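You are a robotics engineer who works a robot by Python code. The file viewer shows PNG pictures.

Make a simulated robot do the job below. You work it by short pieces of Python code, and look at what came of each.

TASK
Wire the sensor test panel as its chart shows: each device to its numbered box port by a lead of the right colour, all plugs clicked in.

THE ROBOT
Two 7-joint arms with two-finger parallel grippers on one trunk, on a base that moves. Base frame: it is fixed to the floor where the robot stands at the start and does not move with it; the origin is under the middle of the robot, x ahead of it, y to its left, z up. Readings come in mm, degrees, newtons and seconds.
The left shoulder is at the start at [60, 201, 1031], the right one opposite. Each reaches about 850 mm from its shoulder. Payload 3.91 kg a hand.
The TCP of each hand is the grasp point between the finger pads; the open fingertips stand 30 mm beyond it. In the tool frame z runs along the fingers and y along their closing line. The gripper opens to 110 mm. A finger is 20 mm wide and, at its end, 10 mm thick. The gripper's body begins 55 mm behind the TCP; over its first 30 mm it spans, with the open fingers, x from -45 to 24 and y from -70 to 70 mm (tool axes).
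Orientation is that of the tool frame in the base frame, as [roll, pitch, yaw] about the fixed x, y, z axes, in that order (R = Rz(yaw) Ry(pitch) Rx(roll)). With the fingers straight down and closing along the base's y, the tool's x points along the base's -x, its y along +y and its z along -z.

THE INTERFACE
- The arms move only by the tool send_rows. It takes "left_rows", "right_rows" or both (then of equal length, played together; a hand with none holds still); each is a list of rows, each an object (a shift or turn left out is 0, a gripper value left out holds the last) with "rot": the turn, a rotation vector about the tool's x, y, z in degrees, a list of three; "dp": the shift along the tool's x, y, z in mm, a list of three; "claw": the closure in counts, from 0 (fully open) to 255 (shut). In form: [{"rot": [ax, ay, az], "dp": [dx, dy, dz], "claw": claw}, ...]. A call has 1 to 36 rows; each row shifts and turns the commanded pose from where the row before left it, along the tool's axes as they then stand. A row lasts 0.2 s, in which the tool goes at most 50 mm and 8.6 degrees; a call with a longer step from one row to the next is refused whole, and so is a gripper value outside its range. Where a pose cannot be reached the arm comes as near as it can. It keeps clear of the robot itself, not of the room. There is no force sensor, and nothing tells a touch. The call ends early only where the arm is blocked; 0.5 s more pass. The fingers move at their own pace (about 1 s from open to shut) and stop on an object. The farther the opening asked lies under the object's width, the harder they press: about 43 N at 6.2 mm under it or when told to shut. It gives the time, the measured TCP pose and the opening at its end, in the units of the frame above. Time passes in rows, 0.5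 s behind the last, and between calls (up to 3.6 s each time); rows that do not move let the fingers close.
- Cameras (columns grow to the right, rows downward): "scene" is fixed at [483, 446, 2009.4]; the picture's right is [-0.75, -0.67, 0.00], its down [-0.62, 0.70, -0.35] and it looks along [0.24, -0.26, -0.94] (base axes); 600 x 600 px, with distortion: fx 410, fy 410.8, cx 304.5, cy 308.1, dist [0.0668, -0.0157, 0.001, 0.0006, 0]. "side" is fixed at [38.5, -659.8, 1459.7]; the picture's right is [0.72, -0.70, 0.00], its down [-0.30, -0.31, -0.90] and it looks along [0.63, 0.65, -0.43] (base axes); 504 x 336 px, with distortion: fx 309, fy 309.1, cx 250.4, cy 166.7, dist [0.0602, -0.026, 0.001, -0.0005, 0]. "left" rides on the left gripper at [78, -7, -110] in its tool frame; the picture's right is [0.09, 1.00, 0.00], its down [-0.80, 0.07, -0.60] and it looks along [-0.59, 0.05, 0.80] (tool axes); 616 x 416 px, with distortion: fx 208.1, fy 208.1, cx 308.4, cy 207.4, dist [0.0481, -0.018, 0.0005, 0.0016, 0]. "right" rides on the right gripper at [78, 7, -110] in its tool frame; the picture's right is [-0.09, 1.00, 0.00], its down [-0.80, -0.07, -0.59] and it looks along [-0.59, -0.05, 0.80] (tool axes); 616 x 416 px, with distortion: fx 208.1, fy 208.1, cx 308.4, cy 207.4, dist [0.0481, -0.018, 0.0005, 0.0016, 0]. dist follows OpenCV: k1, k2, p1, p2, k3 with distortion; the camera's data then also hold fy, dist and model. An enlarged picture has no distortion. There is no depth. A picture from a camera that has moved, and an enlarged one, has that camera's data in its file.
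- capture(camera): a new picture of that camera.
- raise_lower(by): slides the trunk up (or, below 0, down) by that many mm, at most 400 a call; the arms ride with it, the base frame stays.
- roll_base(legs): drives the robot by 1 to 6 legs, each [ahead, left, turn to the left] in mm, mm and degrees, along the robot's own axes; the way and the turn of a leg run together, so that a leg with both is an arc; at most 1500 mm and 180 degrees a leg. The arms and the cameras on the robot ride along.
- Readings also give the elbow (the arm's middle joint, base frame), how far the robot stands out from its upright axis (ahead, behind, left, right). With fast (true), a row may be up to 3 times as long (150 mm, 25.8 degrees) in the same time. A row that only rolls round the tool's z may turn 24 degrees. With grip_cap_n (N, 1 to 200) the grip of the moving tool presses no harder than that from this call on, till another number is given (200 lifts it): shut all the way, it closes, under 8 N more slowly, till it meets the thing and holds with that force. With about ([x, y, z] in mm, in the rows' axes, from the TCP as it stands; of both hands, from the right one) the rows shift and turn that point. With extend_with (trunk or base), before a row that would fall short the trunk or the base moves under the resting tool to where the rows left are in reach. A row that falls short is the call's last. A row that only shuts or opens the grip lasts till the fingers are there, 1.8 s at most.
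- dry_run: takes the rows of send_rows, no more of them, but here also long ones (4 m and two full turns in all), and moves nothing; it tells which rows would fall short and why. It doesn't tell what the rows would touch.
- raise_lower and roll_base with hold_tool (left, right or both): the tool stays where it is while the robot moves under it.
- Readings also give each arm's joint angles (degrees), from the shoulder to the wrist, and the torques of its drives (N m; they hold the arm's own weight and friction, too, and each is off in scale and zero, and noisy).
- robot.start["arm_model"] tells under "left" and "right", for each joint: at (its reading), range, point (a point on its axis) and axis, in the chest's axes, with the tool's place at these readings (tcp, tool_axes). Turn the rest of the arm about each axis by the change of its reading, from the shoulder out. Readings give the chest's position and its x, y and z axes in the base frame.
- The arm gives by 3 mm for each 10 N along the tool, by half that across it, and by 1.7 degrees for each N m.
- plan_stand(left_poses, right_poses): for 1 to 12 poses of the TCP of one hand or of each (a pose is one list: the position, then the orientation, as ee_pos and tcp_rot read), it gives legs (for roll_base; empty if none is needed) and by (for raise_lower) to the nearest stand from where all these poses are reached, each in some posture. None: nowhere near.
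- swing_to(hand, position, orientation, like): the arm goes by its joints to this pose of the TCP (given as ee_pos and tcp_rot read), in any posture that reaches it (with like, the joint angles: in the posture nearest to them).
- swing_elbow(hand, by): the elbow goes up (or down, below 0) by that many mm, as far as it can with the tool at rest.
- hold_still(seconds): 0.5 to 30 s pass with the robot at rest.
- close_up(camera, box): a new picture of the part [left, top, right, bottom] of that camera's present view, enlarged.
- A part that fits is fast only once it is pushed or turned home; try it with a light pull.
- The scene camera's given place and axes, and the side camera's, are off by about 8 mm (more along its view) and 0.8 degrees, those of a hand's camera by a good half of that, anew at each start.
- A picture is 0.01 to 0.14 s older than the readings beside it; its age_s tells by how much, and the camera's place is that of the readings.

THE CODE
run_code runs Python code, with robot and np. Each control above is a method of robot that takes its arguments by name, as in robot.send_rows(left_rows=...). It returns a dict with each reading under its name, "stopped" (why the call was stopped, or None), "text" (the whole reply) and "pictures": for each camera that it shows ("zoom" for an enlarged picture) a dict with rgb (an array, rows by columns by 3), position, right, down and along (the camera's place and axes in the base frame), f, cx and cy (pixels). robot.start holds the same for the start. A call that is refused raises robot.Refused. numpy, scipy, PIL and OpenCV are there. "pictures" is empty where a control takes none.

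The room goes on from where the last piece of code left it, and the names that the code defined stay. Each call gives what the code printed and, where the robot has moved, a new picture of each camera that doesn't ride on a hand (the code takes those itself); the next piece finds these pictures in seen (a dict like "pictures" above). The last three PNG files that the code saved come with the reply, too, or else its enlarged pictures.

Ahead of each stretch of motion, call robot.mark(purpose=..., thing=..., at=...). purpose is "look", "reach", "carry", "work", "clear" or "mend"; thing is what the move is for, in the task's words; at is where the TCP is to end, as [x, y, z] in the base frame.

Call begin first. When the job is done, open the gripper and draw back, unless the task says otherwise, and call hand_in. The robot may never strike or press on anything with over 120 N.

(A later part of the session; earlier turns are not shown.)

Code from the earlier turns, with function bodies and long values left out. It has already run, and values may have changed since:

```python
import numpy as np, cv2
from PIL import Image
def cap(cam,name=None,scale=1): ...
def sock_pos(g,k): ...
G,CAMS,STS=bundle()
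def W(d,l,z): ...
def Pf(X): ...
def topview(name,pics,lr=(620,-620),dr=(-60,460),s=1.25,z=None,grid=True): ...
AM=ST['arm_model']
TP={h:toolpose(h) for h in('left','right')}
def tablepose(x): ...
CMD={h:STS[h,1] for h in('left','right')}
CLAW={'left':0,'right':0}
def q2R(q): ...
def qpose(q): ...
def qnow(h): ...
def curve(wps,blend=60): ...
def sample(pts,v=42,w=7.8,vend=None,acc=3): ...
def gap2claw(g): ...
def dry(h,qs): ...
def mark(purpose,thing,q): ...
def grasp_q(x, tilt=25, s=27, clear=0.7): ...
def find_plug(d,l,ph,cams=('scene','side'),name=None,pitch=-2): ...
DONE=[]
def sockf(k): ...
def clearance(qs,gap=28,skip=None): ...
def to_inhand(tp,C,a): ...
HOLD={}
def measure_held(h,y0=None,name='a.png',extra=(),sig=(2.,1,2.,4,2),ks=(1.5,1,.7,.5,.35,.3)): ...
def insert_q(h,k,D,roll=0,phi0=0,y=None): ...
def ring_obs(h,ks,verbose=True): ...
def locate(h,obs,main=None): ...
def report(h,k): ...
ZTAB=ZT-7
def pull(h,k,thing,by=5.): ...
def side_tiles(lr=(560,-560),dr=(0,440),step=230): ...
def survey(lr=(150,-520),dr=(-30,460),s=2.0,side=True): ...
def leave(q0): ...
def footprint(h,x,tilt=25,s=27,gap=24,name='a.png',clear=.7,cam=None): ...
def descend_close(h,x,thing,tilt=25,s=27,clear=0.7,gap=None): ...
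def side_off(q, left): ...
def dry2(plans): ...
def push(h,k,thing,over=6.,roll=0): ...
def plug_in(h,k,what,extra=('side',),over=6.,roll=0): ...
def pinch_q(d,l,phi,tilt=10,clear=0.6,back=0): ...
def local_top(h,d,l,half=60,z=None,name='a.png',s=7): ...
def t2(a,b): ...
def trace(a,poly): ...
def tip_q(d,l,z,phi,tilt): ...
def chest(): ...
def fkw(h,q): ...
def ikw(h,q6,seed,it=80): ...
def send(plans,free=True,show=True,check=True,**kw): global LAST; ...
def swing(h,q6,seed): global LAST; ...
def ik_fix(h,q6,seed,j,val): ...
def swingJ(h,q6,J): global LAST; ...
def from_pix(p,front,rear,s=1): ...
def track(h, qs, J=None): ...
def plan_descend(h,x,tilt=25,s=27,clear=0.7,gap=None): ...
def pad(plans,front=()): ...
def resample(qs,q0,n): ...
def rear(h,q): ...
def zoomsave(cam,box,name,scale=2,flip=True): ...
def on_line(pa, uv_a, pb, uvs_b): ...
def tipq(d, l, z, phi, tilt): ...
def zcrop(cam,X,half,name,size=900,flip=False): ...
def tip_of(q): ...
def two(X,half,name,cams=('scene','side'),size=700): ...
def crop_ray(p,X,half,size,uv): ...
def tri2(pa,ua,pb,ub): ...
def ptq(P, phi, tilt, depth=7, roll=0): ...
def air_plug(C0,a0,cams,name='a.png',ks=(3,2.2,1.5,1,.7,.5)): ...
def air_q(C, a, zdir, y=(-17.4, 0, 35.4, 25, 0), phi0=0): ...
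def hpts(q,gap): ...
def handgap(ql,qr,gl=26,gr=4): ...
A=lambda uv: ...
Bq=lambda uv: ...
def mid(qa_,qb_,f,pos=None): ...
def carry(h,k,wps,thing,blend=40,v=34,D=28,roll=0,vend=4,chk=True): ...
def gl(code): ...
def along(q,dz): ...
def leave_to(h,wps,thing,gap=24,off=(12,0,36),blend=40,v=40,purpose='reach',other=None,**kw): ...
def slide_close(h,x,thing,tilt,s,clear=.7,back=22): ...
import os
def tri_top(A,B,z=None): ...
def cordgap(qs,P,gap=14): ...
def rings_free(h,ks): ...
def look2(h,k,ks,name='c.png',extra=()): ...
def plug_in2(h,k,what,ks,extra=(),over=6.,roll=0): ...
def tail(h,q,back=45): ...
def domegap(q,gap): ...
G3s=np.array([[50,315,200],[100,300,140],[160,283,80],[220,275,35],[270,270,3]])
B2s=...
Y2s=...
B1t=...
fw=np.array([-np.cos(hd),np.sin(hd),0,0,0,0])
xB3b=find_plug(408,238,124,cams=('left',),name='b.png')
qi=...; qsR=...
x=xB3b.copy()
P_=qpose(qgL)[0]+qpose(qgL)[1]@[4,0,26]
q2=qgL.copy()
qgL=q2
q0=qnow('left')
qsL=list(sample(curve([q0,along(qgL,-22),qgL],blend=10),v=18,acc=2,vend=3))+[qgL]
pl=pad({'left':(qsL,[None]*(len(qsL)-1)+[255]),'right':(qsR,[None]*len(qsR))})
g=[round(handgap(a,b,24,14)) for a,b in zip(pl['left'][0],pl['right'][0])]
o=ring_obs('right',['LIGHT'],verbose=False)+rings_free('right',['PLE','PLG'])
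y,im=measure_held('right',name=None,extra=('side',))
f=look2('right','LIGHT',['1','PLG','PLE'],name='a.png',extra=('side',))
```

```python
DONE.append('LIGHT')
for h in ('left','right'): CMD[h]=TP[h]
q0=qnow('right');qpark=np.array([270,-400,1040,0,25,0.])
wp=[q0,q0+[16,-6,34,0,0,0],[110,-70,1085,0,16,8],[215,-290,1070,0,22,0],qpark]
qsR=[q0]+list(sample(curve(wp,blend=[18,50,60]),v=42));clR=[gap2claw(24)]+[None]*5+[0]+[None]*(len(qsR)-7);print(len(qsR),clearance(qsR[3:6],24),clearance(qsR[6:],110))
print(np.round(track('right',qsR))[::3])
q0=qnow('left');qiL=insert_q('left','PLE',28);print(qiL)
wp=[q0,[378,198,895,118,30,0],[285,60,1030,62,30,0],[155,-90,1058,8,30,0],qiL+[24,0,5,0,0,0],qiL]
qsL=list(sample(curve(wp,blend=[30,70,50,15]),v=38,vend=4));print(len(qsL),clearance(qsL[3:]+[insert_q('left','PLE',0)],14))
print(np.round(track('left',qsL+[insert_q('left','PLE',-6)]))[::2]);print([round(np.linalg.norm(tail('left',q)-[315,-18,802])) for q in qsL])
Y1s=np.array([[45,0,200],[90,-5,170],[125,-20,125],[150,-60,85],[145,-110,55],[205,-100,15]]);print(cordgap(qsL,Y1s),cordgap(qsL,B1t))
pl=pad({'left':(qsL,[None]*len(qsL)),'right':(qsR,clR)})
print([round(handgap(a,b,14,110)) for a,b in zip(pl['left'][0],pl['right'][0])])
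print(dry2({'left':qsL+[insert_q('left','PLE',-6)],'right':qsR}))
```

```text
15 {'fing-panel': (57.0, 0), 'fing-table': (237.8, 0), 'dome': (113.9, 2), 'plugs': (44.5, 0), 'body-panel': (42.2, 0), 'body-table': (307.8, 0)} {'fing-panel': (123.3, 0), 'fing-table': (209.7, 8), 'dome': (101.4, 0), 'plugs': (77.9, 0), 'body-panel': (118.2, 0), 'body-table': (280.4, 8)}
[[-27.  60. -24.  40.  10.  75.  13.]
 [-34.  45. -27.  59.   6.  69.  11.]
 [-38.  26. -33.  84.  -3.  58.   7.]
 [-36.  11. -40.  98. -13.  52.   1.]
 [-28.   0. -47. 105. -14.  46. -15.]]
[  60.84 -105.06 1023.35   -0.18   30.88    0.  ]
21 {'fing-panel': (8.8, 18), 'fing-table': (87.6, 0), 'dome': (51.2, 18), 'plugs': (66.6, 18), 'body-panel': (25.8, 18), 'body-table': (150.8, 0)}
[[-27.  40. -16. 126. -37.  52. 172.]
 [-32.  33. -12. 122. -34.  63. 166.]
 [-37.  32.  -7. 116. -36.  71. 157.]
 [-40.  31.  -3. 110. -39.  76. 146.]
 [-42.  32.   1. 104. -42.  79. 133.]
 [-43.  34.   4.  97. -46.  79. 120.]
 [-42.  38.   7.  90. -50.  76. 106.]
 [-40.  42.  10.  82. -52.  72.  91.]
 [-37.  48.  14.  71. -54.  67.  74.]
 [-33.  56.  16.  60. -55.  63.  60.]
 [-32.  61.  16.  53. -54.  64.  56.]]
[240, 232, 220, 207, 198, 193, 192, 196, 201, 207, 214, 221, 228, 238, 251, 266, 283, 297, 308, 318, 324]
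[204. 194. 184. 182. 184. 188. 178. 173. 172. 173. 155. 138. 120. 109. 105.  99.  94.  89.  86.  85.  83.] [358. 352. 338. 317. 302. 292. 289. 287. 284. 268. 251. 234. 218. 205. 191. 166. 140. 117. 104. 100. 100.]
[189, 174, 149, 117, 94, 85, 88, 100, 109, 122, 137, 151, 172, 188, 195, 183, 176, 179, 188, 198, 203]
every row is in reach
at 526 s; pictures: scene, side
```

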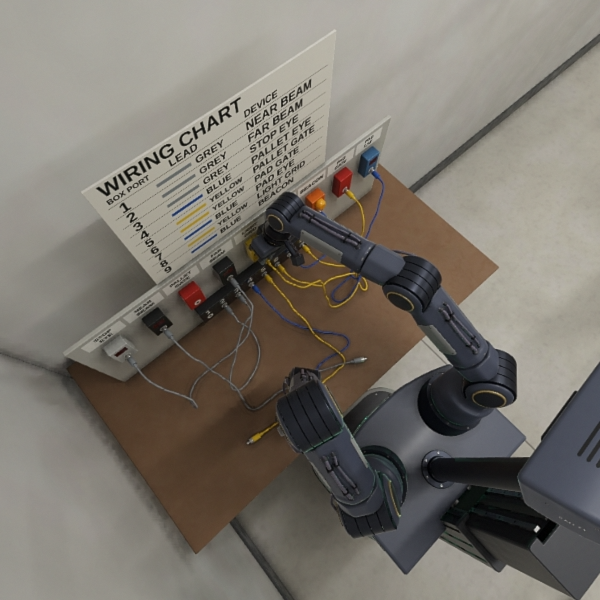

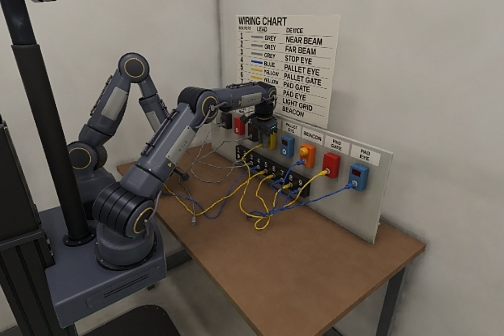

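```python
q0=qnow('right');qpark=np.array([245,-490,1000,0,12,0.])
wp=[q0,q0+[16,-6,34,0,0,0],[105,-70,1085,0,12,8],[185,-310,1060,0,12,0],qpark]
qsR=[q0]+list(sample(curve(wp,blend=[18,50,60]),v=42));clR=[gap2claw(24)]+[None]*5+[0]+[None]*(len(qsR)-7);print(len(qsR),clearance(qsR[3:6],24),clearance(qsR[6:],110))
Js=track('right',qsR);print(np.round(Js[:,1]));assert Js[:,1].min()>10
print(cordgap(qsR[6:],B2s,110).min(),cordgap(qsR[6:],B1t,110).min(),cordgap(qsR[6:],Y2s,110).min())
pl=pad({'left':([qnow('left')]*4+qsL,[None]*(len(qsL)+4)),'right':(qsR,clR)})
g=[round(handgap(a,b,14,110)) for a,b in zip(pl['left'][0],pl['right'][0])];print(min(g));assert min(g)>100
mark('carry','blue lead plug to PALLET EYE',qiL)
send(pl,free=True);CLAW['right']=0
o=ring_obs('left',['PLE'],verbose=False)+rings_free('left',['PLG','1']);print([(x[0],round(x[3],2),x[4]) for x in o])
locate('left',o,'PLE');y,im=measure_held('left',name='c.png',extra=('side',));f=report('left','PLE')
survey((450,-400),(-30,460),1.7)
```

```text
17 {'fing-panel': (56.3, 0), 'fing-table': (238.2, 0), 'dome': (106.2, 2), 'plugs': (44.4, 0), 'body-panel': (38.1, 0), 'body-table': (309.3, 0)} {'fing-panel': (113.3, 0), 'fing-table': (169.7, 10), 'dome': (91.3, 0), 'plugs': (66.6, 0), 'body-panel': (97.5, 0), 'body-table': (249.7, 10)}
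[60. 58. 54. 46. 40. 34. 31. 27. 24. 21. 19. 17. 17. 17. 18. 19. 20.]
107.0 89.0 86.0
186
left t 532.7 rows 25 q [  60.8 -105.1 1023.4   -0.2   30.9    0. ] err [-0.   0.1  1.3  0.4  0.   0.1] gap 12.3 J [-35  59   6  54 -46  60  54]
right t 532.7 rows 25 q [ 245. -490. 1000.    0.   12.    0.] err [ 0.9  0.8 -0.7  0.  -0.2  0.3] gap 109.9 J [  3  20 -41  85   7  58 -45]
[('PLE', np.float64(9.41), 24), ('1', np.float64(9.49), 48)]
locate: shift (d,l,z) [0.96 0.18 0.36] rot [-0.06  0.04  0.09] rms 0.81
held [-16.29   0.47  38.27  30.14   0.77] change [-0.64  0.28  0.53 -0.74  0.59] {'n': 78, 'med': 0.4770941337191351, 'good': 58}
face (d,l,z) [28.14  0.72  0.99] tip [18.95  0.87  1.1 ] yaw 0.9 pitch 0.7
at 534 s; pictures: scene, side, c.png, a.png, b.png
```

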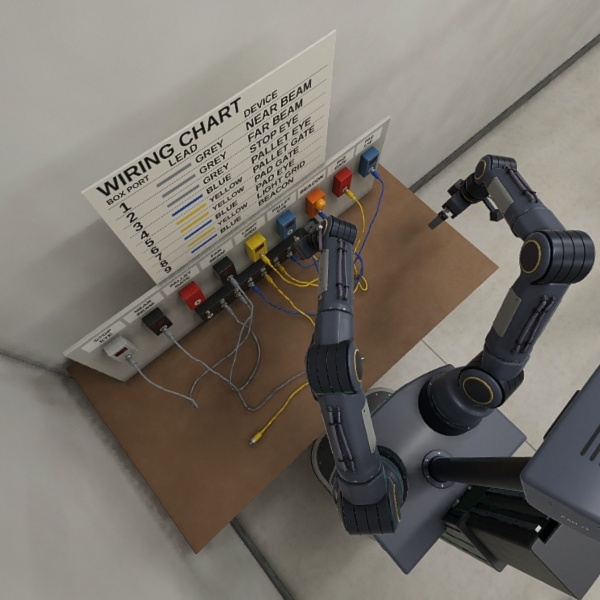

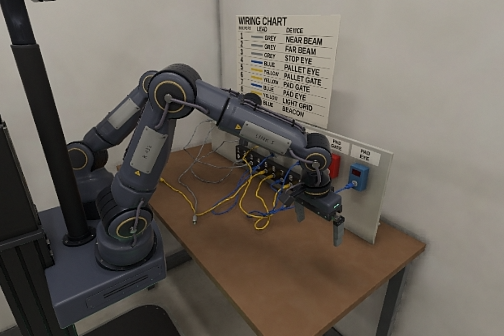

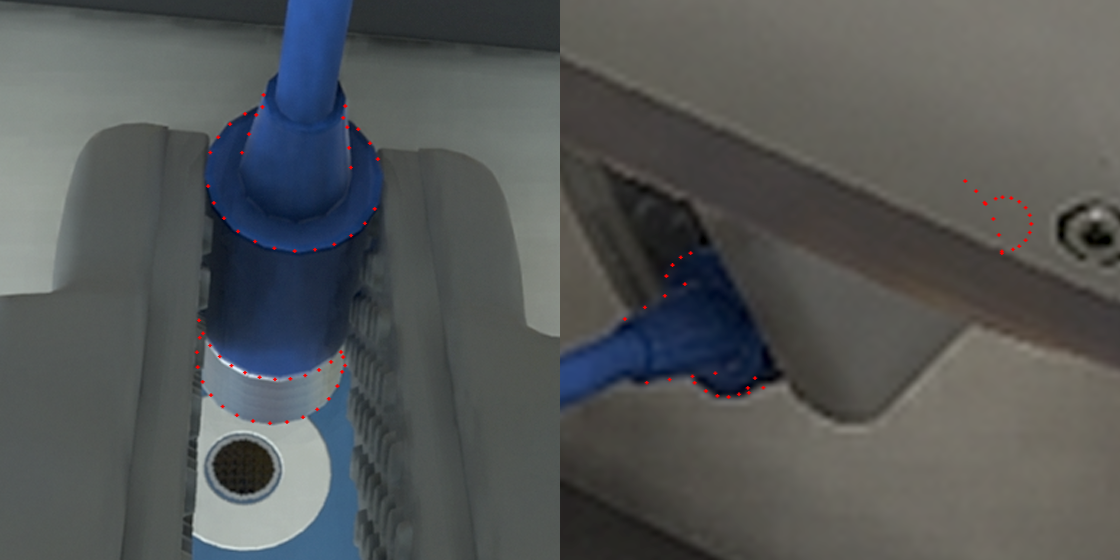

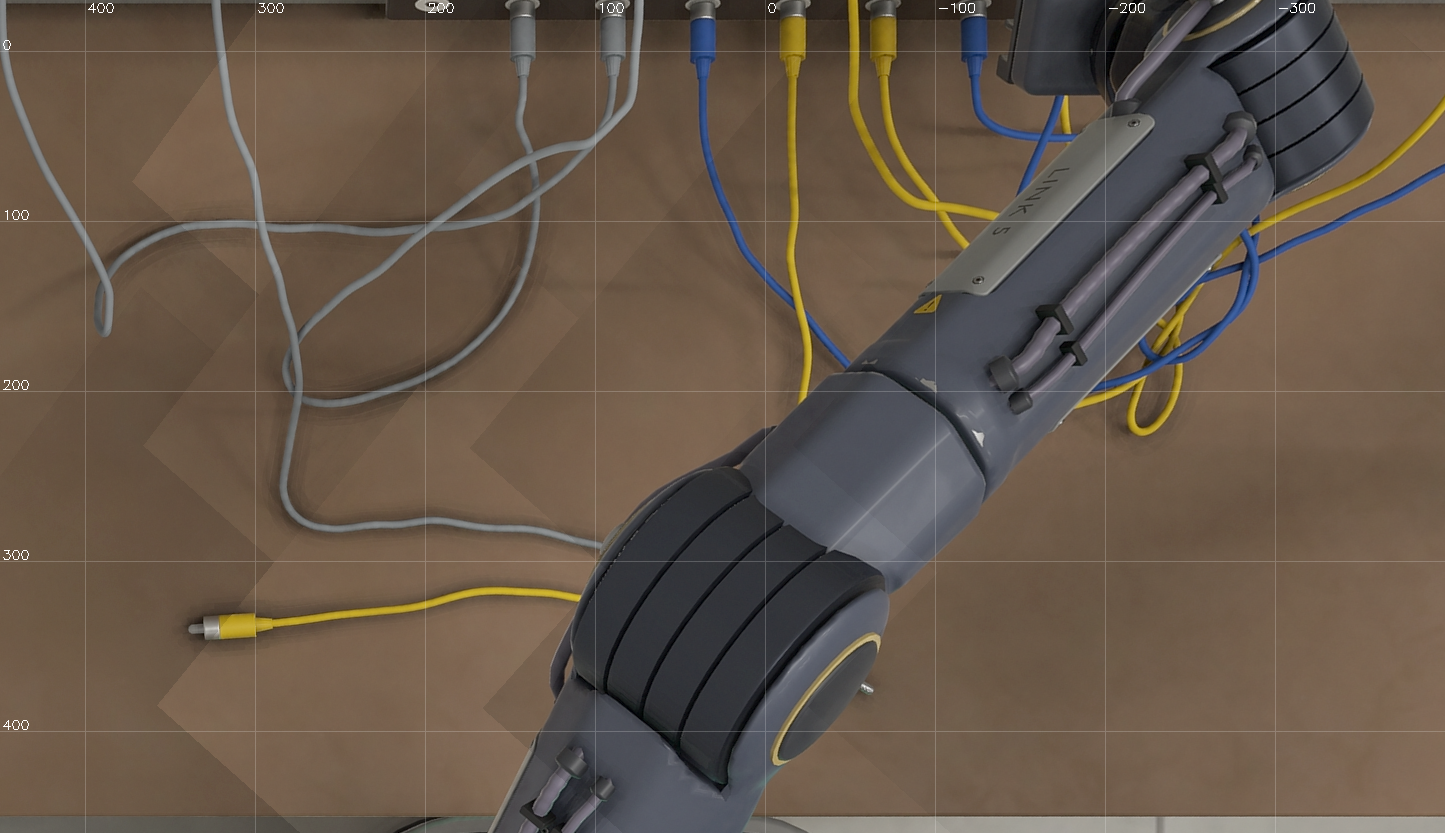

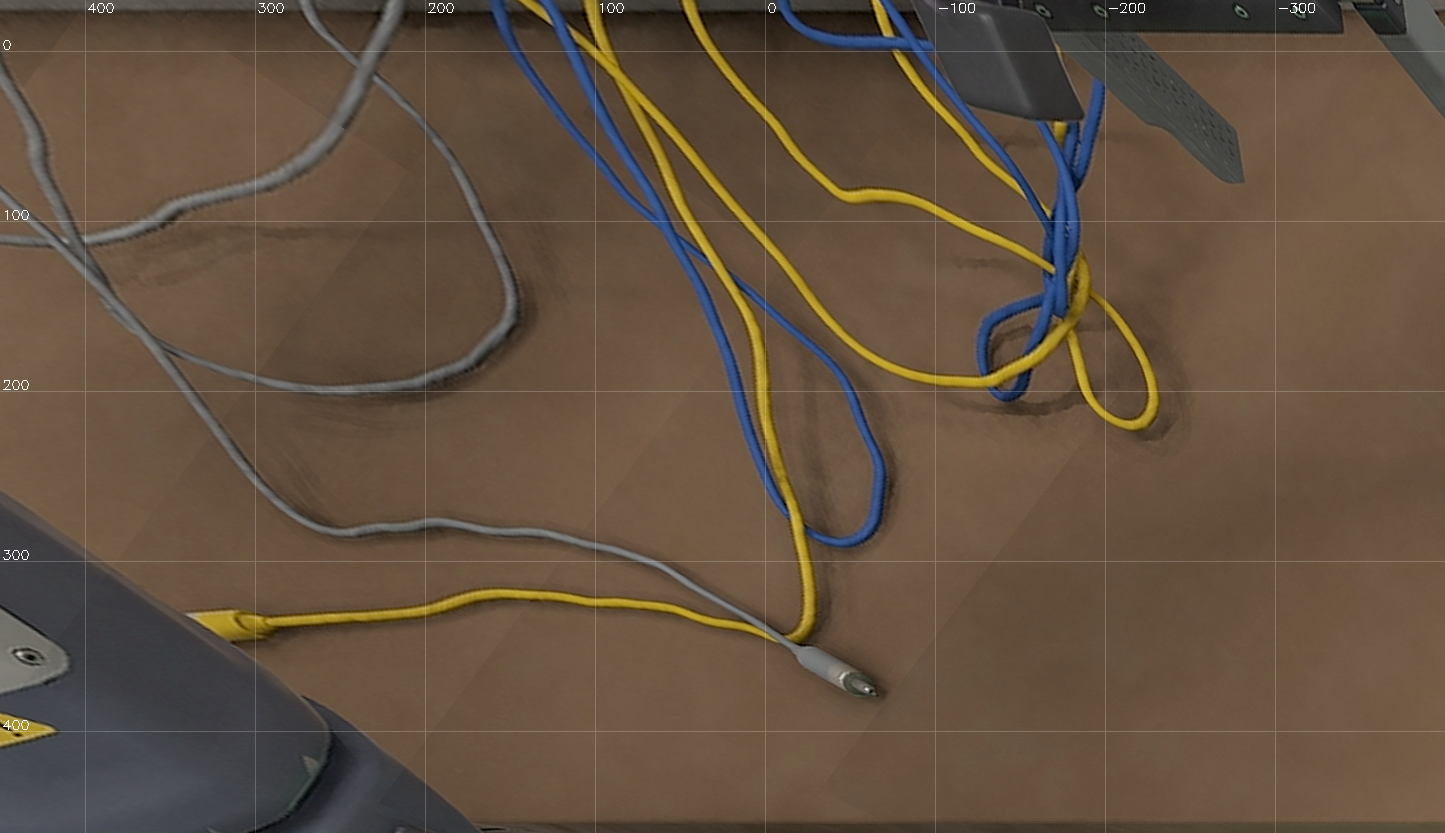

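```python
o=ring_obs('left',['PLE'],verbose=False)+rings_free('left',['PLG','1']);locate('left',o,'PLE');f=report('left','PLE')
push('left','PLE','blue plug into PALLET EYE',6,0)
f=look2('left','PLE',['1','PLG'],name='a.png')
if -3.3<f[0]<1.0 and np.abs(f[1:]).max()<1.3:
    pull('left','PLE','light pull: blue plug in PALLET EYE',9)
    f2=look2('left','PLE',['1','PLG'],name='b.png')
xG3b=find_plug(367,-44,-121,cams=('side',),name='c.png')
```

```text
locate: shift (d,l,z) [0.16 0.03 0.05] rot [-0.02 -0.01 -0.02] rms 0.94
face (d,l,z) [28.3   0.73  1.05] tip [19.1   0.88  1.16] yaw 0.9 pitch 0.7
left t 535.4 rows 7 q [  27.3 -105.  1023.9   -0.8   30.1    0. ] err [ 4.5  1.4  0.3  0.1 -0.9  0.3] gap 12.3 J [-33  65   8  42 -44  65  46]
force by torques (n,l,z) [12.3 -1.2  0.2]
rings ['1']
held [-15.91   0.4   38.11  30.69   0.66] change [ 0.38 -0.07 -0.16  0.55 -0.1 ] {'n': 55, 'med': 0.4922088460387095, 'good': 46}
face (d,l,z) [-2.17  1.1  -0.2 ] tip [-11.36   1.1   -0.39] yaw 0.1 pitch -1.2
left t 536.3 rows 2 q [  36.3 -105.  1023.9   -0.8   30.1   -0. ] err [-4.1 -0.4 -0.1 -0.1  0.3 -0. ] gap 12.3 J [-34  64   7  45 -44  63  48]
force change by torques (n,l,z) [-18.2   2.1   0.9]
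rings ['1']
held [-15.87   0.36  38.11  30.78   0.61] change [ 0.04 -0.04 -0.    0.09 -0.05] {'n': 56, 'med': 0.5355963195996734, 'good': 44}
face (d,l,z) [ 0.46 -0.44  0.02] tip [-8.74 -0.47 -0.05] yaw -0.2 pitch -0.4
plug [ 364.4  -41.4  806.2 -120.6    1.5] {'n': 99, 'med': 0.3730569323096147, 'good': 81}
at 536 s; pictures: scene, side, a.png, b.png, c.png
```

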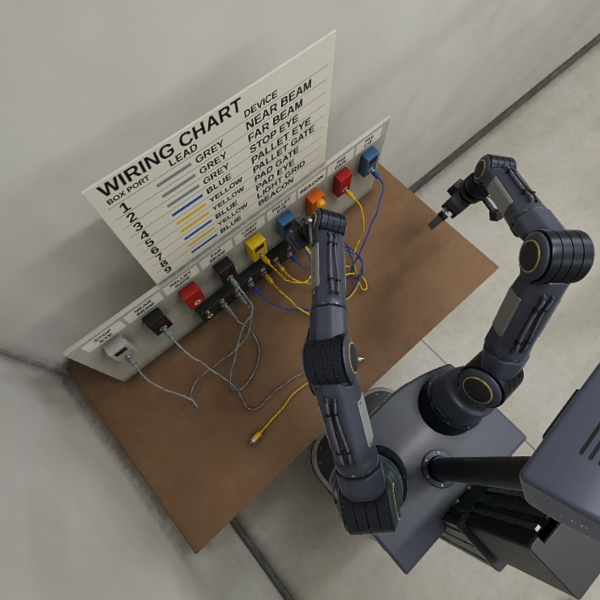

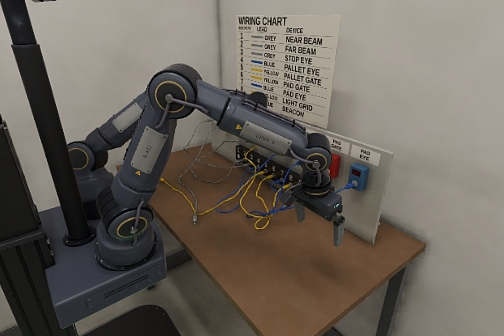

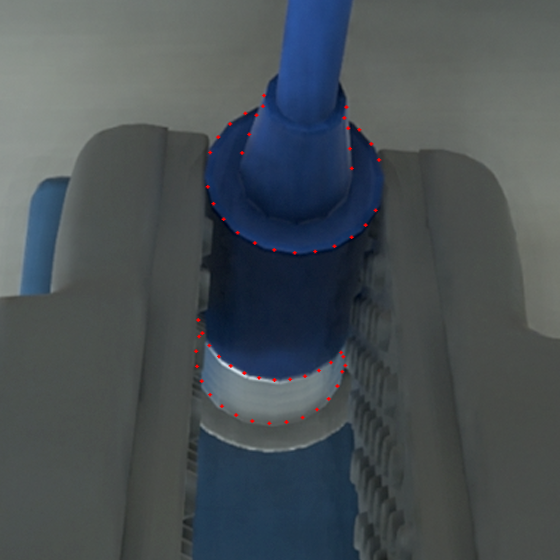

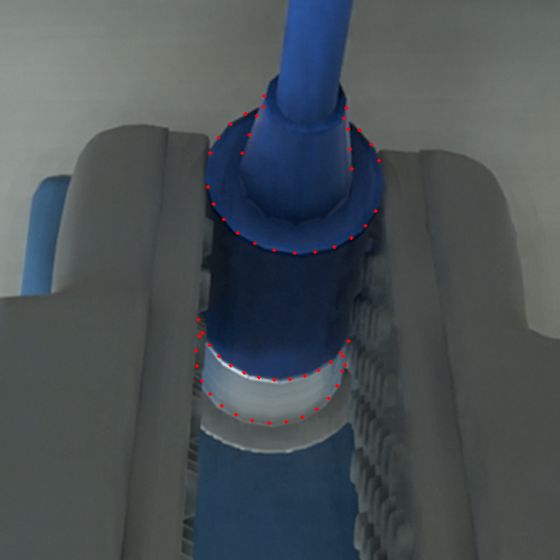

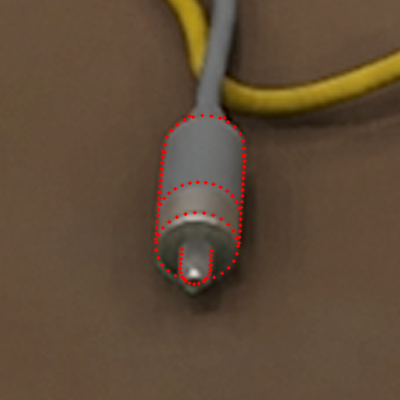

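```python
DONE.append('PLE')
CMD['left']=TP['left'];q0=qnow('left');qg=grasp_q(xG3b,26,27);qp=along(qg,-55);print(qg,qp)
wps=[[150,-98,1072,-25,28,0],[300,-35,985,-100,26,0],qp]
qs=list(sample(curve([q0,q0+[12,0,36,0,0,0]]+wps,blend=[18,60,60]),v=40));Js=track('left',qs+[qg]);print(np.round(Js)[::3]);assert Js[:,1].min()>14
B3s=np.array([[45,-105,200],[90,-100,175],[150,-70,115],[210,-35,60],[272,-8,15]]);print(cordgap(qs[2:]+[qg],B3s,24));assert cordgap(qs[2:]+[qg],B3s,24).min()>12
leave_to('left',wps,'grey lead plug for port 1',blend=60)
xG3b=find_plug(*xG3b[[0,1,3]],cams=('left',),name='a.png')
footprint('left',xG3b,26,27,name='b.png')
```

```text
[ 356.2   -27.45  830.55 -120.57   26.      0.  ] [ 343.94   -6.69  879.98 -120.57   26.      0.  ]
[[-34.  63.   8.  44. -44.  64.  47.]
 [-32.  48.  14.  66. -42.  58.  39.]
 [-23.  39.  23.  84. -38.  50.  19.]
 [-11.  36.  34.  94. -33.  47.  -5.]
 [  0.  37.  44. 101. -29.  48. -29.]
 [  9.  43.  49. 109. -31.  48. -50.]
 [ 12.  50.  47. 114. -38.  45. -61.]]
[ 46.  62.  72.  77.  83.  88.  92.  97. 101. 104. 107. 108. 106.  97.  81.  70.  67.  45.]
20 {'fing-panel': (56.4, 0), 'fing-table': (49.8, 16), 'dome': (79.4, 0), 'plugs': (34.8, 0), 'body-panel': (69.4, 0), 'body-table': (119.6, 16)}
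left t 540.9 rows 20 q [ 343.9   -6.7  880.  -120.6   26.     0. ] err [ 3.2  1.1  0.8  0.1  0.2 -0.3] gap 24.4 J [ 12  50  47 115 -38  45 -61]
plug [ 363.9  -44.5  805.7 -120.6   -0.5] {'n': 90, 'med': 0.3706902786217489, 'good': 73}
at 541 s; pictures: scene, side, a.png, b.png
```

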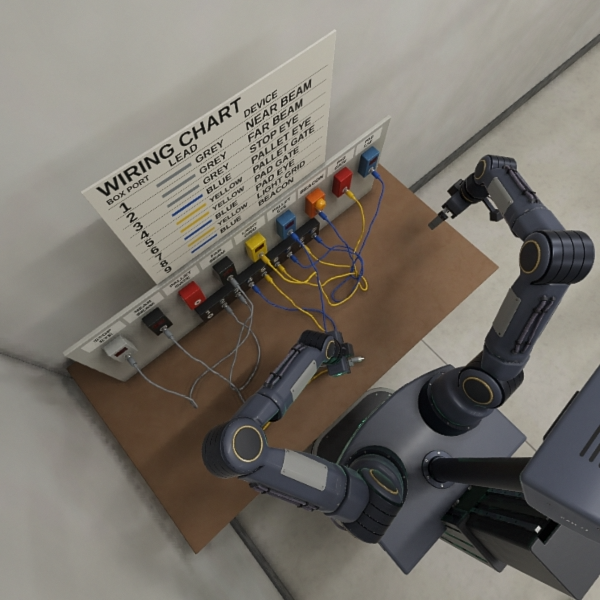

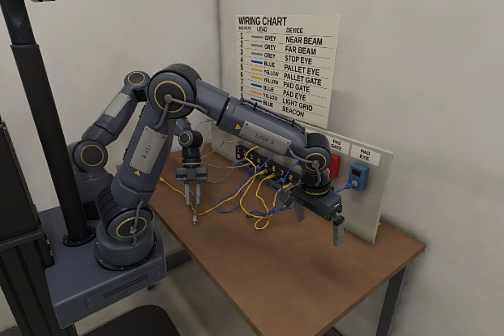

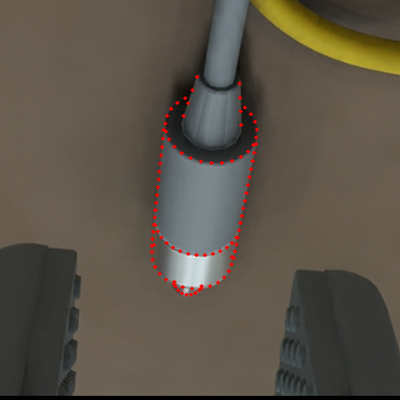

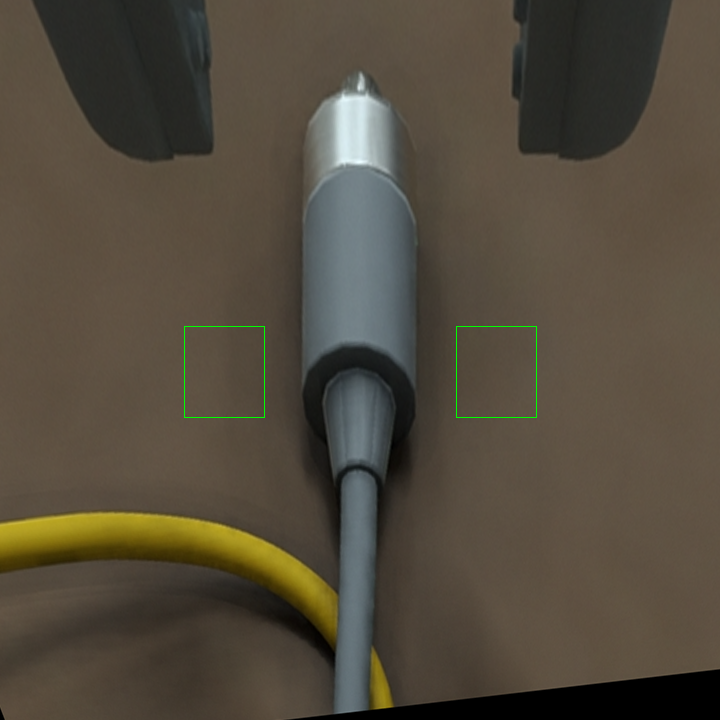

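```python
descend_close('left',xG3b,'grey lead plug for port 1',26,27)
y,im=measure_held('left',extra=(),ks=(2.5,1.5,1,.7,.5,.35,.3),name='c.png')
survey((560,-20),(-120,400),2.0)
```

```text
left t 542.8 rows 5 q [ 355.6  -30.6  830.5 -120.6   26.     0. ] err [ 0.9  0.8  1.1 -0.1 -0.3  0. ] gap 12.5 J [  6  57  40 115 -46  37 -55]
expected [-17.1    0.    36.13  26.47   0.  ]
held [-16.18   0.07  34.55  27.03   0.33] change [ 0.93  0.07 -1.58  0.56  0.33] {'n': 55, 'med': 0.4835585978342348, 'good': 45}
at 543 s; pictures: scene, side, c.png, a.png, b.png
```

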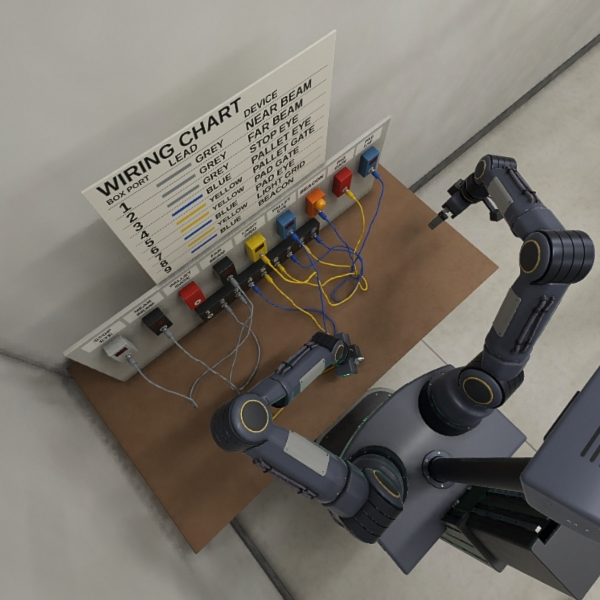

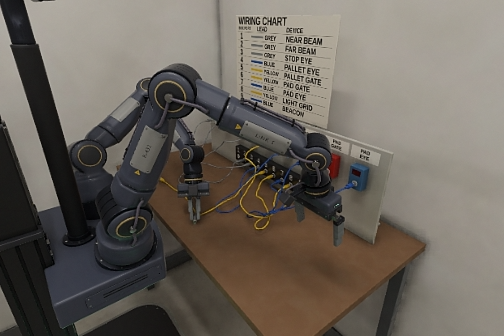

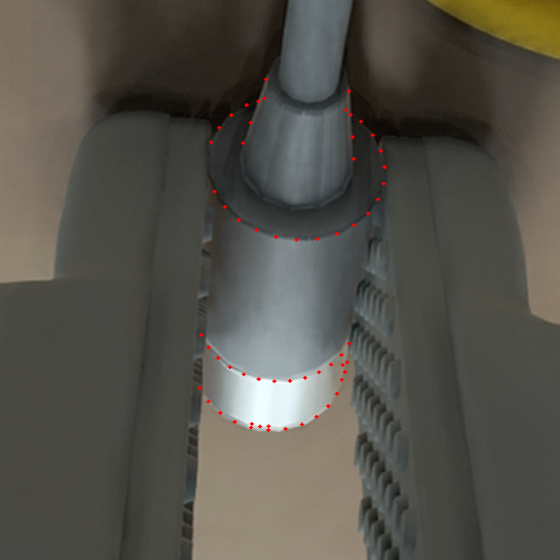

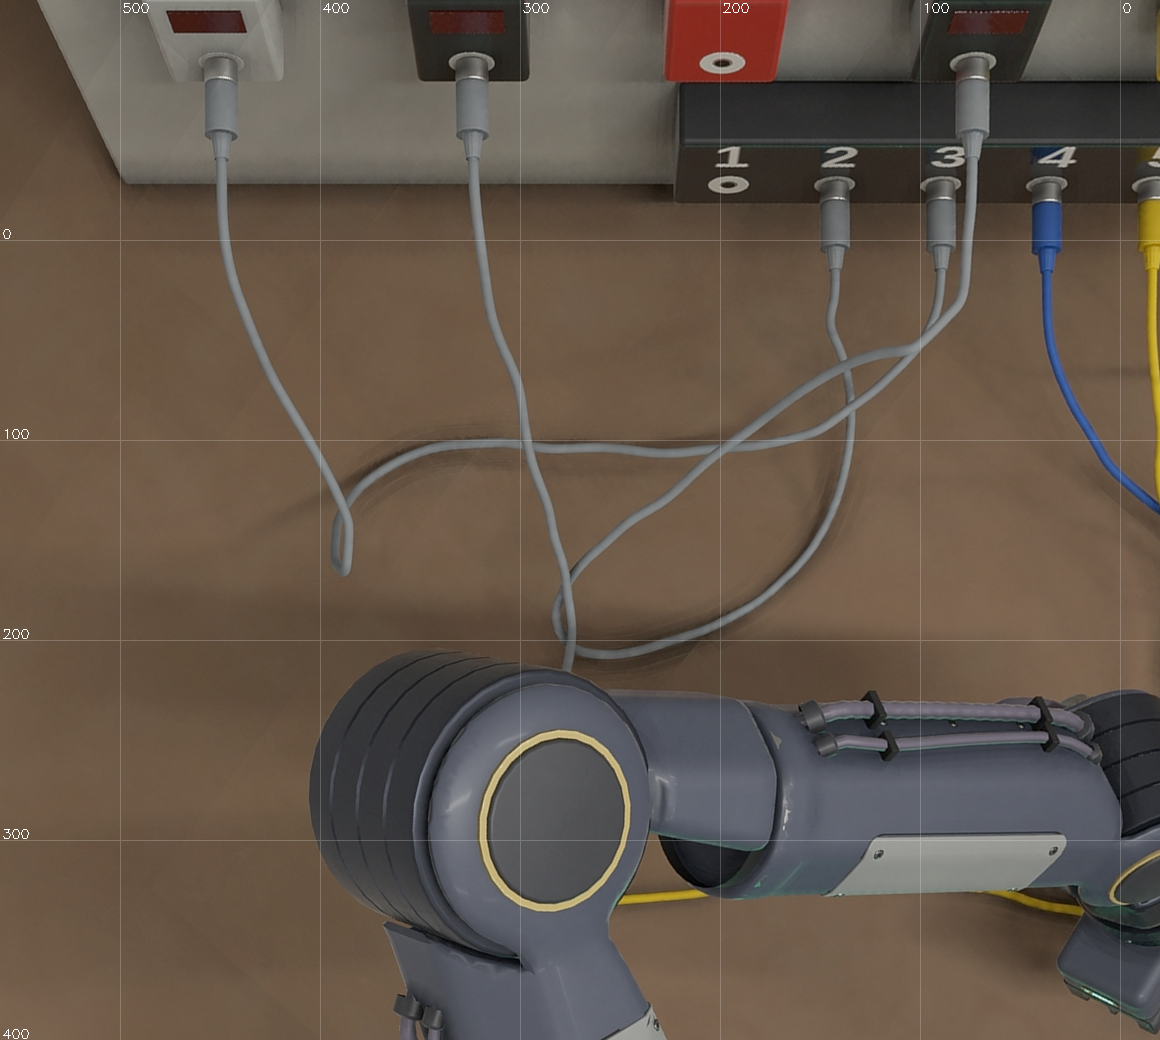

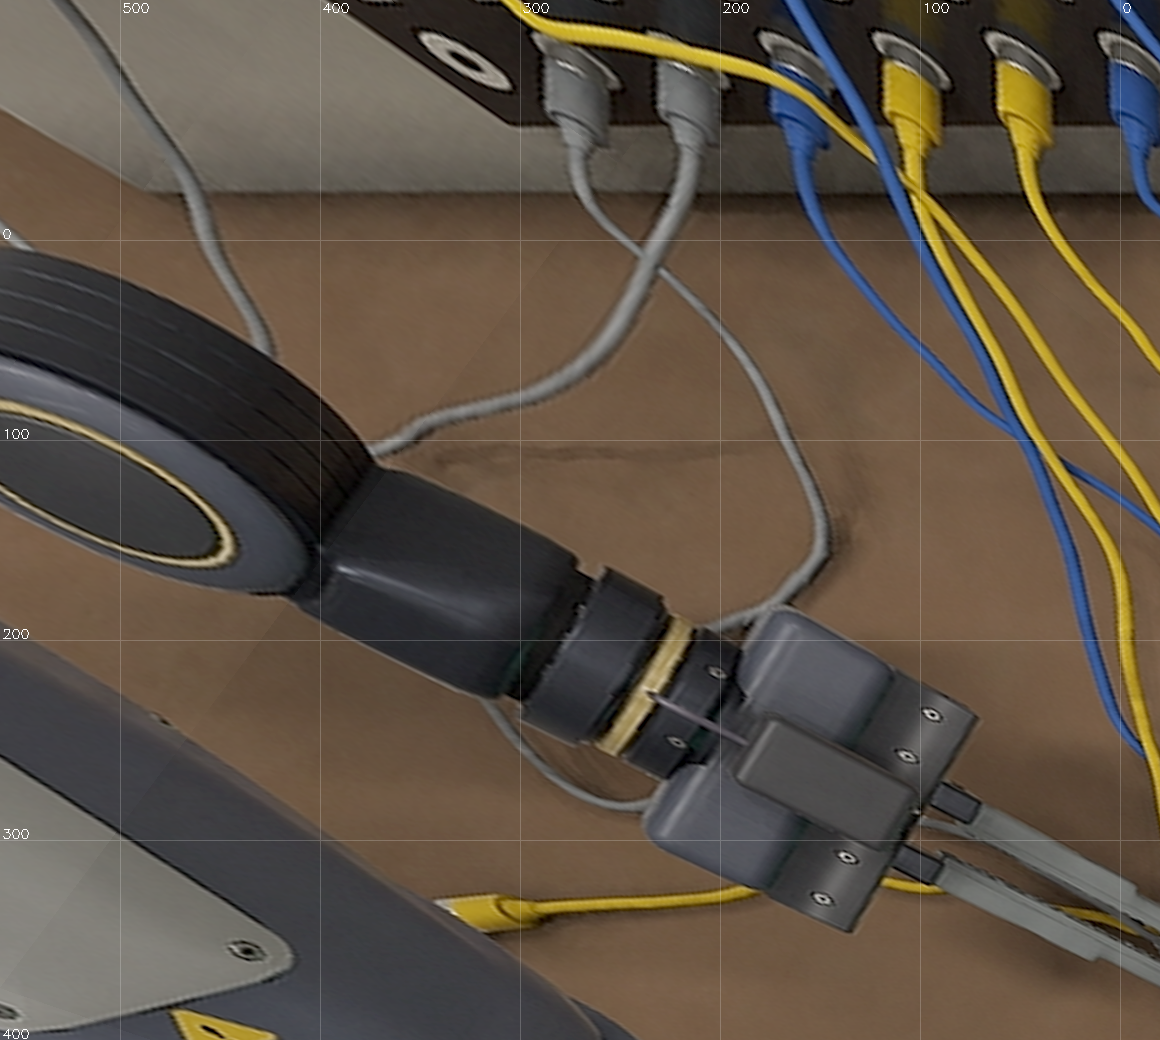

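```python
G1s=tri_top([(52,100),(60,130),(80,170),(105,203),(140,245),(168,275)],[(-250,640),(-200,590),(-120,522),(-30,465),(0,457),(50,430),(110,405),(150,385),(180,335)])
print(np.round(G1s));G1s=np.vstack([[45,105,200,0],[72,104,180,0],[88,104,150,0],G1s])
CMD['left']=TP['left'];q0=qnow('left');qi=insert_q('left','1',28);print(qi)
wp=[q0,[345,-15,885,-112,26,0],[255,120,975,-60,26,0],[135,200,972,-8,27,0],qi+[12,0,26,0,0,0],qi]
qs=list(sample(curve(wp,blend=[30,60,45,15]),v=36,vend=4));qe=insert_q('left','1',0)
print(len(qs),clearance(qs[3:]+[qe],14));print(cordgap(qs+[qe],G1s),cordgap(qs+[qe],G3s),cordgap(qs,B3s));print(np.round(track('left',qs))[::3])
```

```text
[[118. 127. 196.   0.]
 [117. 150. 175.   0.]
 [125. 182. 147.   0.]
 [141. 209. 124.   0.]
 [163. 247.  91.   0.]
 [183. 275.  68.   0.]]
[ 58.11 200.11 897.33  -0.33  27.03   0.  ]
20 {'fing-panel': (7.5, 17), 'fing-table': (67.2, 16), 'dome': (313.8, 0), 'plugs': (19.6, 17), 'body-panel': (17.6, 17), 'body-table': (136.1, 17)}
[157. 151. 148. 136. 123. 116. 104.  90.  85.  87.  77.  56.  35.  16.   4.   6.   3.   4.   4.   4.   6.] [193. 197. 196. 183. 176. 174. 177. 177. 165. 154. 143. 134. 122. 107.  92.  75.  50.  38.  30.  28.  33.] [ 54.  68.  68.  73.  86. 101. 121. 139. 151. 163. 175. 187. 200. 216. 223. 217. 209. 206. 204. 203.]
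[[  7.  55.  41. 115. -44.  38. -54.]
 [ 15.  41.  45. 118. -35.  38. -47.]
 [ 23.  28.  45. 118. -28.  37. -38.]
 [ 23.  22.  39. 115. -27.  36. -24.]
 [ 14.  22.  26. 109. -35.  33.   1.]
 [  3.  30.  12.  99. -45.  34.  28.]
 [  1.  43.   6.  87. -49.  32.  36.]]
at 543 s; pictures: none, as the robot has not moved
```

```python
survey((760,60),(-330,330),1.5)
def boxgap(qs,P,h='left',gap=14):
    P=np.array(P)[:,:3];P=np.vstack([np.linspace(P[i],P[i+1],14) for i in range(len(P)-1)]);X=np.array([W(p[0],p[1],p[2]+ZTAB) for p in P]);cy=-7 if h=='left' else 7
    BX=[([-25,-70,-110],[25,70,-55]),([-12,-gap/2-17,-55],[12,gap/2+17,5]),([-10,-gap/2-10,5],[10,gap/2+10,30]),([66,cy-18,-140],[102,cy+18,-95]),([25,cy-8,-140],[80,cy+8,-115]),([-45,-45,-245],[45,45,-110])];out=[]
    for q in qs:
        t,R=qpose(q);Y=(X-t)@R;m=1e9
        for lo,hi in BX:
            e=np.maximum(np.array(lo)-Y,Y-np.array(hi));m=min(m,(np.linalg.norm(np.maximum(e,0),axis=1)+np.minimum(e.max(1),0)).min())
        out.append(round(m-2))
    return out
```

```text
Traceback (most recent call last):
  File "code201", line 1, in <module>
    survey((760,60),(-330,330),1.5)
    ~~~~~~^^^^^^^^^^^^^^^^^^^^^^^^^
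  File "code30", line 10, in survey
    topview('a.png',scene_tiles(lr,dr),lr=lr,dr=dr,s=s)
                    ~~~~~~~~~~~^^^^^^^
  File "code12", line 46, in scene_tiles
    pics.append(fixp(cu('scene',[int(c[0]-60),int(c[1]-60),int(c[0]+60),int(c[1]+60)]),'scene'))
                     ~~^^^^^^^^^^^^^^^^^^^^^^^^^^^^^^^^^^^^^^^^^^^^^^^^^^^^^^^^^^^^^^^
  File "code2", line 7, in cu
    r=robot.close_up(camera=cam,box=box)
Refused: -28 is not a number from 0 to 600
at 543 s; pictures: none, as the robot has not moved
```

```python
def boxgap(qs,P,h='left',gap=14):
    P=np.array(P)[:,:3];P=np.vstack([np.linspace(P[i],P[i+1],14) for i in range(len(P)-1)]);X=np.array([W(p[0],p[1],p[2]+ZTAB) for p in P]);cy=-7 if h=='left' else 7
    BX=[([-25,-70,-110],[25,70,-55]),([-12,-gap/2-17,-55],[12,gap/2+17,5]),([-10,-gap/2-10,5],[10,gap/2+10,30]),([66,cy-18,-140],[102,cy+18,-95]),([25,cy-8,-140],[80,cy+8,-115]),([-45,-45,-245],[45,45,-110])];out=[]
    for q in qs:
        t,R=qpose(q);Y=(X-t)@R;m=1e9
        for lo,hi in BX:
            e=np.maximum(np.array(lo)-Y,Y-np.array(hi));m=min(m,(np.linalg.norm(np.maximum(e,0),axis=1)+np.minimum(e.max(1),0)).min())
        out.append(round(m-2))
    return out
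lr=(860,200);dr=(-380,300)
topview('a.png',side_tiles(lr,dr,180),lr=lr,dr=dr,s=1.6,grid=False)
im=np.array(Image.open('a.png'))
for l in range(200,861,100): cv2.putText(im,str(l),(int((lr[0]-l)*1.6),14),0,.5,(255,255,255),1);cv2.line(im,(int((lr[0]-l)*1.6),0),(int((lr[0]-l)*1.6),im.shape[0]),(160,160,160),1)
for d in range(-300,301,100): cv2.putText(im,str(d),(2,int((d-dr[0])*1.6)-2),0,.5,(255,255,255),1);cv2.line(im,(0,int((d-dr[0])*1.6)),(im.shape[1],int((d-dr[0])*1.6)),(160,160,160),1)
Image.fromarray(im).save('a.png')
zcrop('right',W(110,220,930),200,'b.png',size=900);None
```

```text
at 543 s; pictures: a.png, b.png
```

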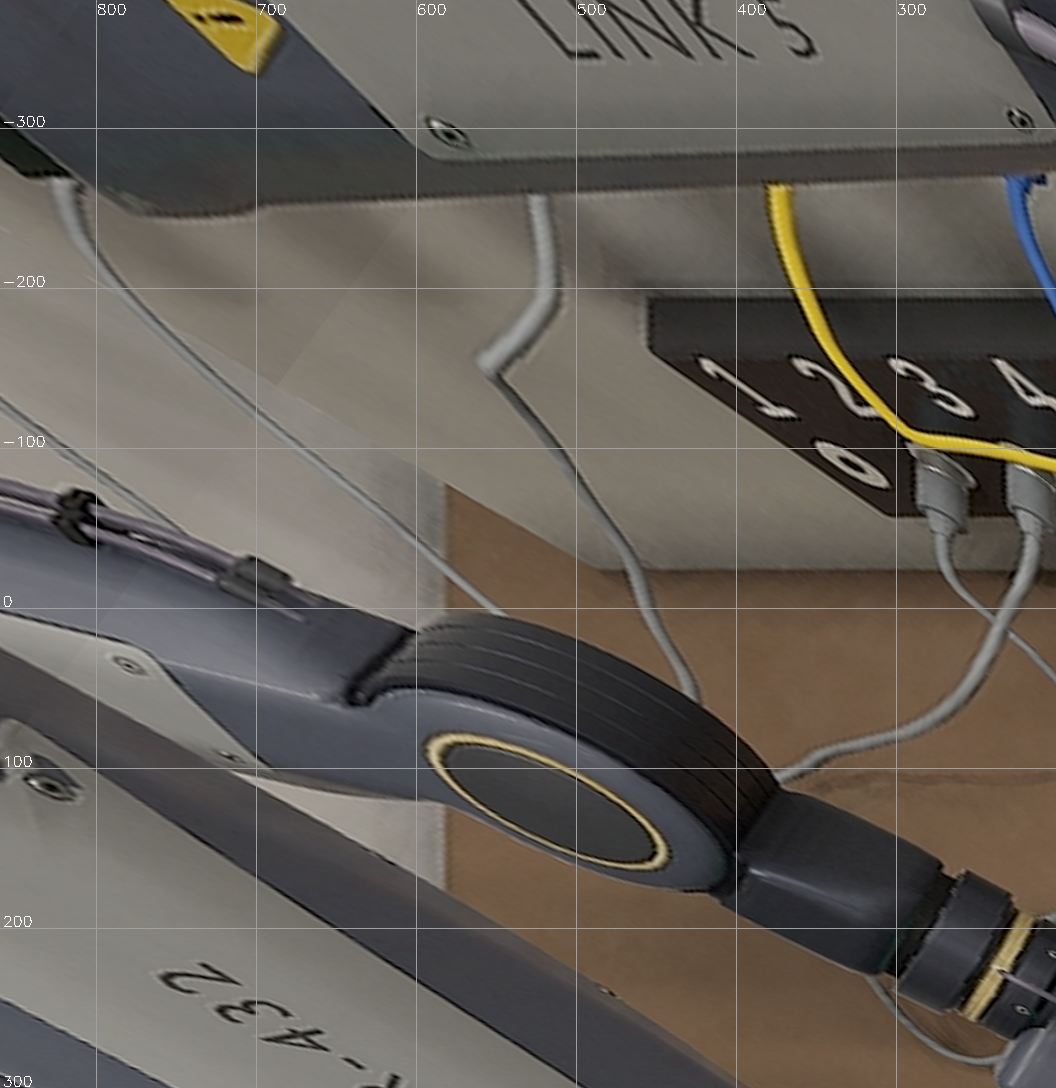

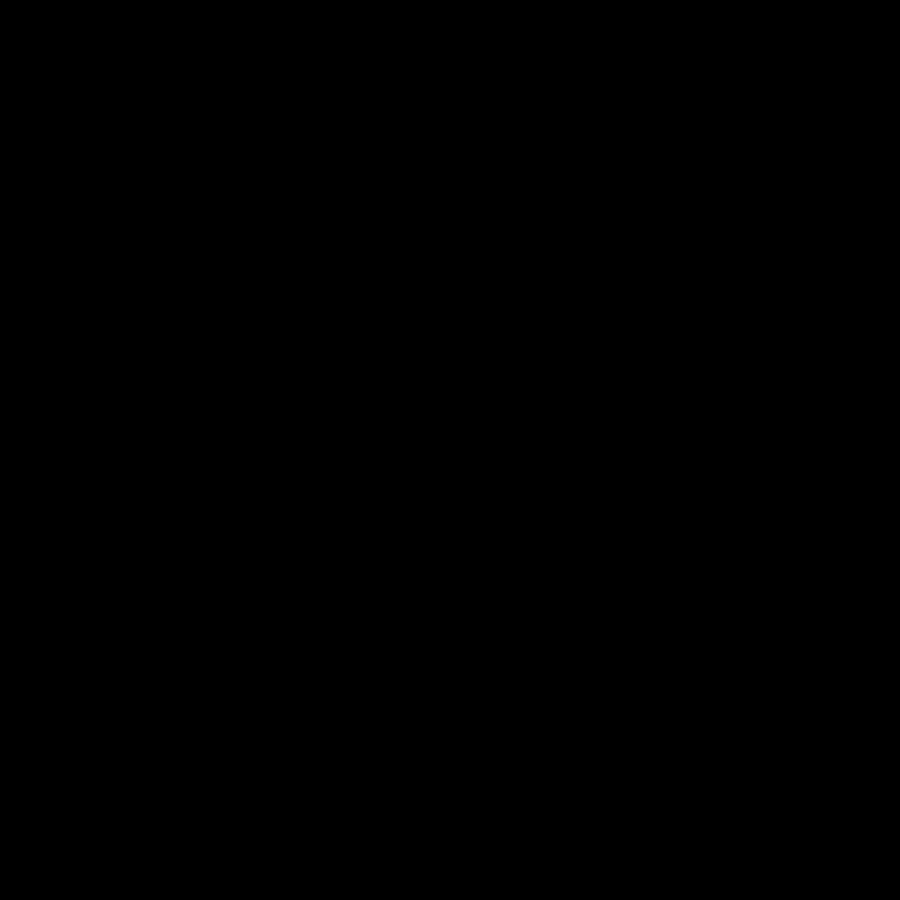

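```python
G1s=tri_top([(-20,74),(28,79),(52,100),(60,130),(80,170),(105,203),(140,245),(168,275)],[(-300,525),(-258,523),(-197,518),(-152,558),(-100,513),(-30,465),(0,457),(50,428),(110,405),(150,385),(180,335)])
G3s=tri_top([(0,321),(45,314),(75,301),(105,296),(140,284),(170,276),(215,276)],[(-300,825),(-265,820),(-215,803),(-150,730),(-100,670),(0,552),(65,450),(110,405),(175,352),(270,275)])
print(np.round(G1s));print(np.round(G3s))
G1s=np.vstack([[45,105,200,0],G1s]);G3s=np.vstack([[45,315,200,0],G3s])
for rl in (-25,-18,-10,0):
    qs=[insert_q('left','1',26,roll=rl)+[0,0,dz,0,0,0] for dz in (90,60,30,0)]+[insert_q('left','1',0,roll=rl)]
    print(rl,boxgap(qs,G1s),boxgap(qs,G3s),clearance(qs[-2:],24))
```

```text
[[ 57. 105. 197.   0.]
 [ 98. 110. 198.   0.]
 [118. 127. 198.   0.]
 [118. 150. 179.   0.]
 [125. 182. 147.   0.]
 [141. 209. 124.   0.]
 [163. 247.  91.   0.]
 [183. 275.  68.   0.]]
[[ 72. 313. 191.   0.]
 [ 99. 308. 160.   0.]
 [120. 297. 144.   0.]
 [139. 293. 118.   0.]
 [160. 283.  78.   0.]
 [184. 276.  63.   0.]
 [222. 276.  37.   0.]]
-25 [61, 40, 20, 11, 20] [19, 6, -4, -10, 4] {'fing-panel': (7.4, 1), 'fing-table': (58.6, 0), 'dome': (368.9, 1), 'plugs': (13.0, 1), 'body-panel': (17.6, 1), 'body-table': (100.6, 0)}
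-18 [53, 30, 14, 4, 16] [30, 17, 9, -1, 3] {'fing-panel': (7.4, 1), 'fing-table': (60.8, 1), 'dome': (358.6, 1), 'plugs': (14.9, 1), 'body-panel': (17.6, 1), 'body-table': (111.4, 1)}
-10 [42, 20, 7, -4, 11] [44, 29, 21, 12, 18] {'fing-panel': (7.4, 1), 'fing-table': (63.5, 1), 'dome': (346.3, 1), 'plugs': (16.8, 1), 'body-panel': (17.6, 1), 'body-table': (123.0, 1)}
0 [29, 9, -2, -10, 0] [60, 44, 34, 27, 36] {'fing-panel': (7.4, 1), 'fing-table': (67.2, 0), 'dome': (328.1, 1), 'plugs': (18.1, 1), 'body-panel': (17.6, 1), 'body-table': (136.1, 1)}
at 543 s; pictures: none, as the robot has not moved
```

```python
CMD['left']=TP['left'];q0=qnow('left');qi=insert_q('left','1',26,roll=-15);print(qi)
wp=[q0,[342,-12,885,-112,26,0],[250,110,990,-62,26,0],[140,205,1022,-2,26,-12],qi+[12,0,88,0,0,0],qi]
qs=list(sample(curve(wp,blend=[30,60,45,35]),v=36,vend=5));qe=insert_q('left','1',0,roll=-15)
print(len(qs),clearance(qs[3:]+[qe],14));g1=boxgap(qs+[qe],G1s);g3=boxgap(qs+[qe],G3s);print(g1,g3,min(boxgap(qs,B3s)));Js=track('left',qs);print(np.round(Js[:,1]))
assert min(g1)>-3 and min(g3)>-3 and Js[:,1].min()>13
mark('carry','grey lead plug to port 1',qi)
send({'left':(qs,None)},free=True)
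o=ring_obs('left',['1'],verbose=False);print([(x[0],round(x[3],2),x[4]) for x in o])
locate('left',o,'1');y,im=measure_held('left',name='c.png',extra=('side',));f=report('left','1')
cap('left','a.png',2);two(W(120,220,900),170,'b.png',('scene','side'))
```

```text
[ 56.11 206.17 896.5    7.21  26.12 -16.75]
23 {'fing-panel': (7.5, 20), 'fing-table': (63.0, 19), 'dome': (310.0, 0), 'plugs': (12.9, 20), 'body-panel': (17.6, 20), 'body-table': (115.8, 19)}
[139, 142, 143, 132, 118, 109, 99, 88, 82, 84, 77, 62, 47, 38, 34, 27, 24, 36, 29, 11, 5, 3, 1, 15] [194, 196, 191, 183, 179, 181, 186, 181, 167, 154, 144, 135, 128, 123, 112, 99, 77, 50, 25, 17, 10, 6, 4, 9] 51
[55. 52. 46. 41. 37. 33. 29. 26. 23. 22. 21. 21. 21. 21. 22. 23. 27. 32. 36. 39. 42. 43. 44.]
left t 547.8 rows 23 q [ 56.1 206.2 896.5   7.2  26.1 -16.8] err [ 0.4 -0.4 -0.6 -0.2 -0.   0.1] gap 12.5 J [ 14  44  17  86 -31  27  19]
[('1', np.float64(9.48), 27)]
locate: shift (d,l,z) [ 0.2   0.82 -0.31] rot [0.01 0.01 0.02] rms 0.06
held [-17.54  -0.13  36.18  25.65  -0.38] change [-1.36 -0.19  1.63 -1.38 -0.7 ] {'n': 101, 'med': 0.26247308988248236, 'good': 88}
face (d,l,z) [24.48  0.13 -1.45] tip [15.28  0.07 -1.21] yaw -0.4 pitch 1.5
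at 548 s; pictures: scene, side, c.png, a.png, b.png
```

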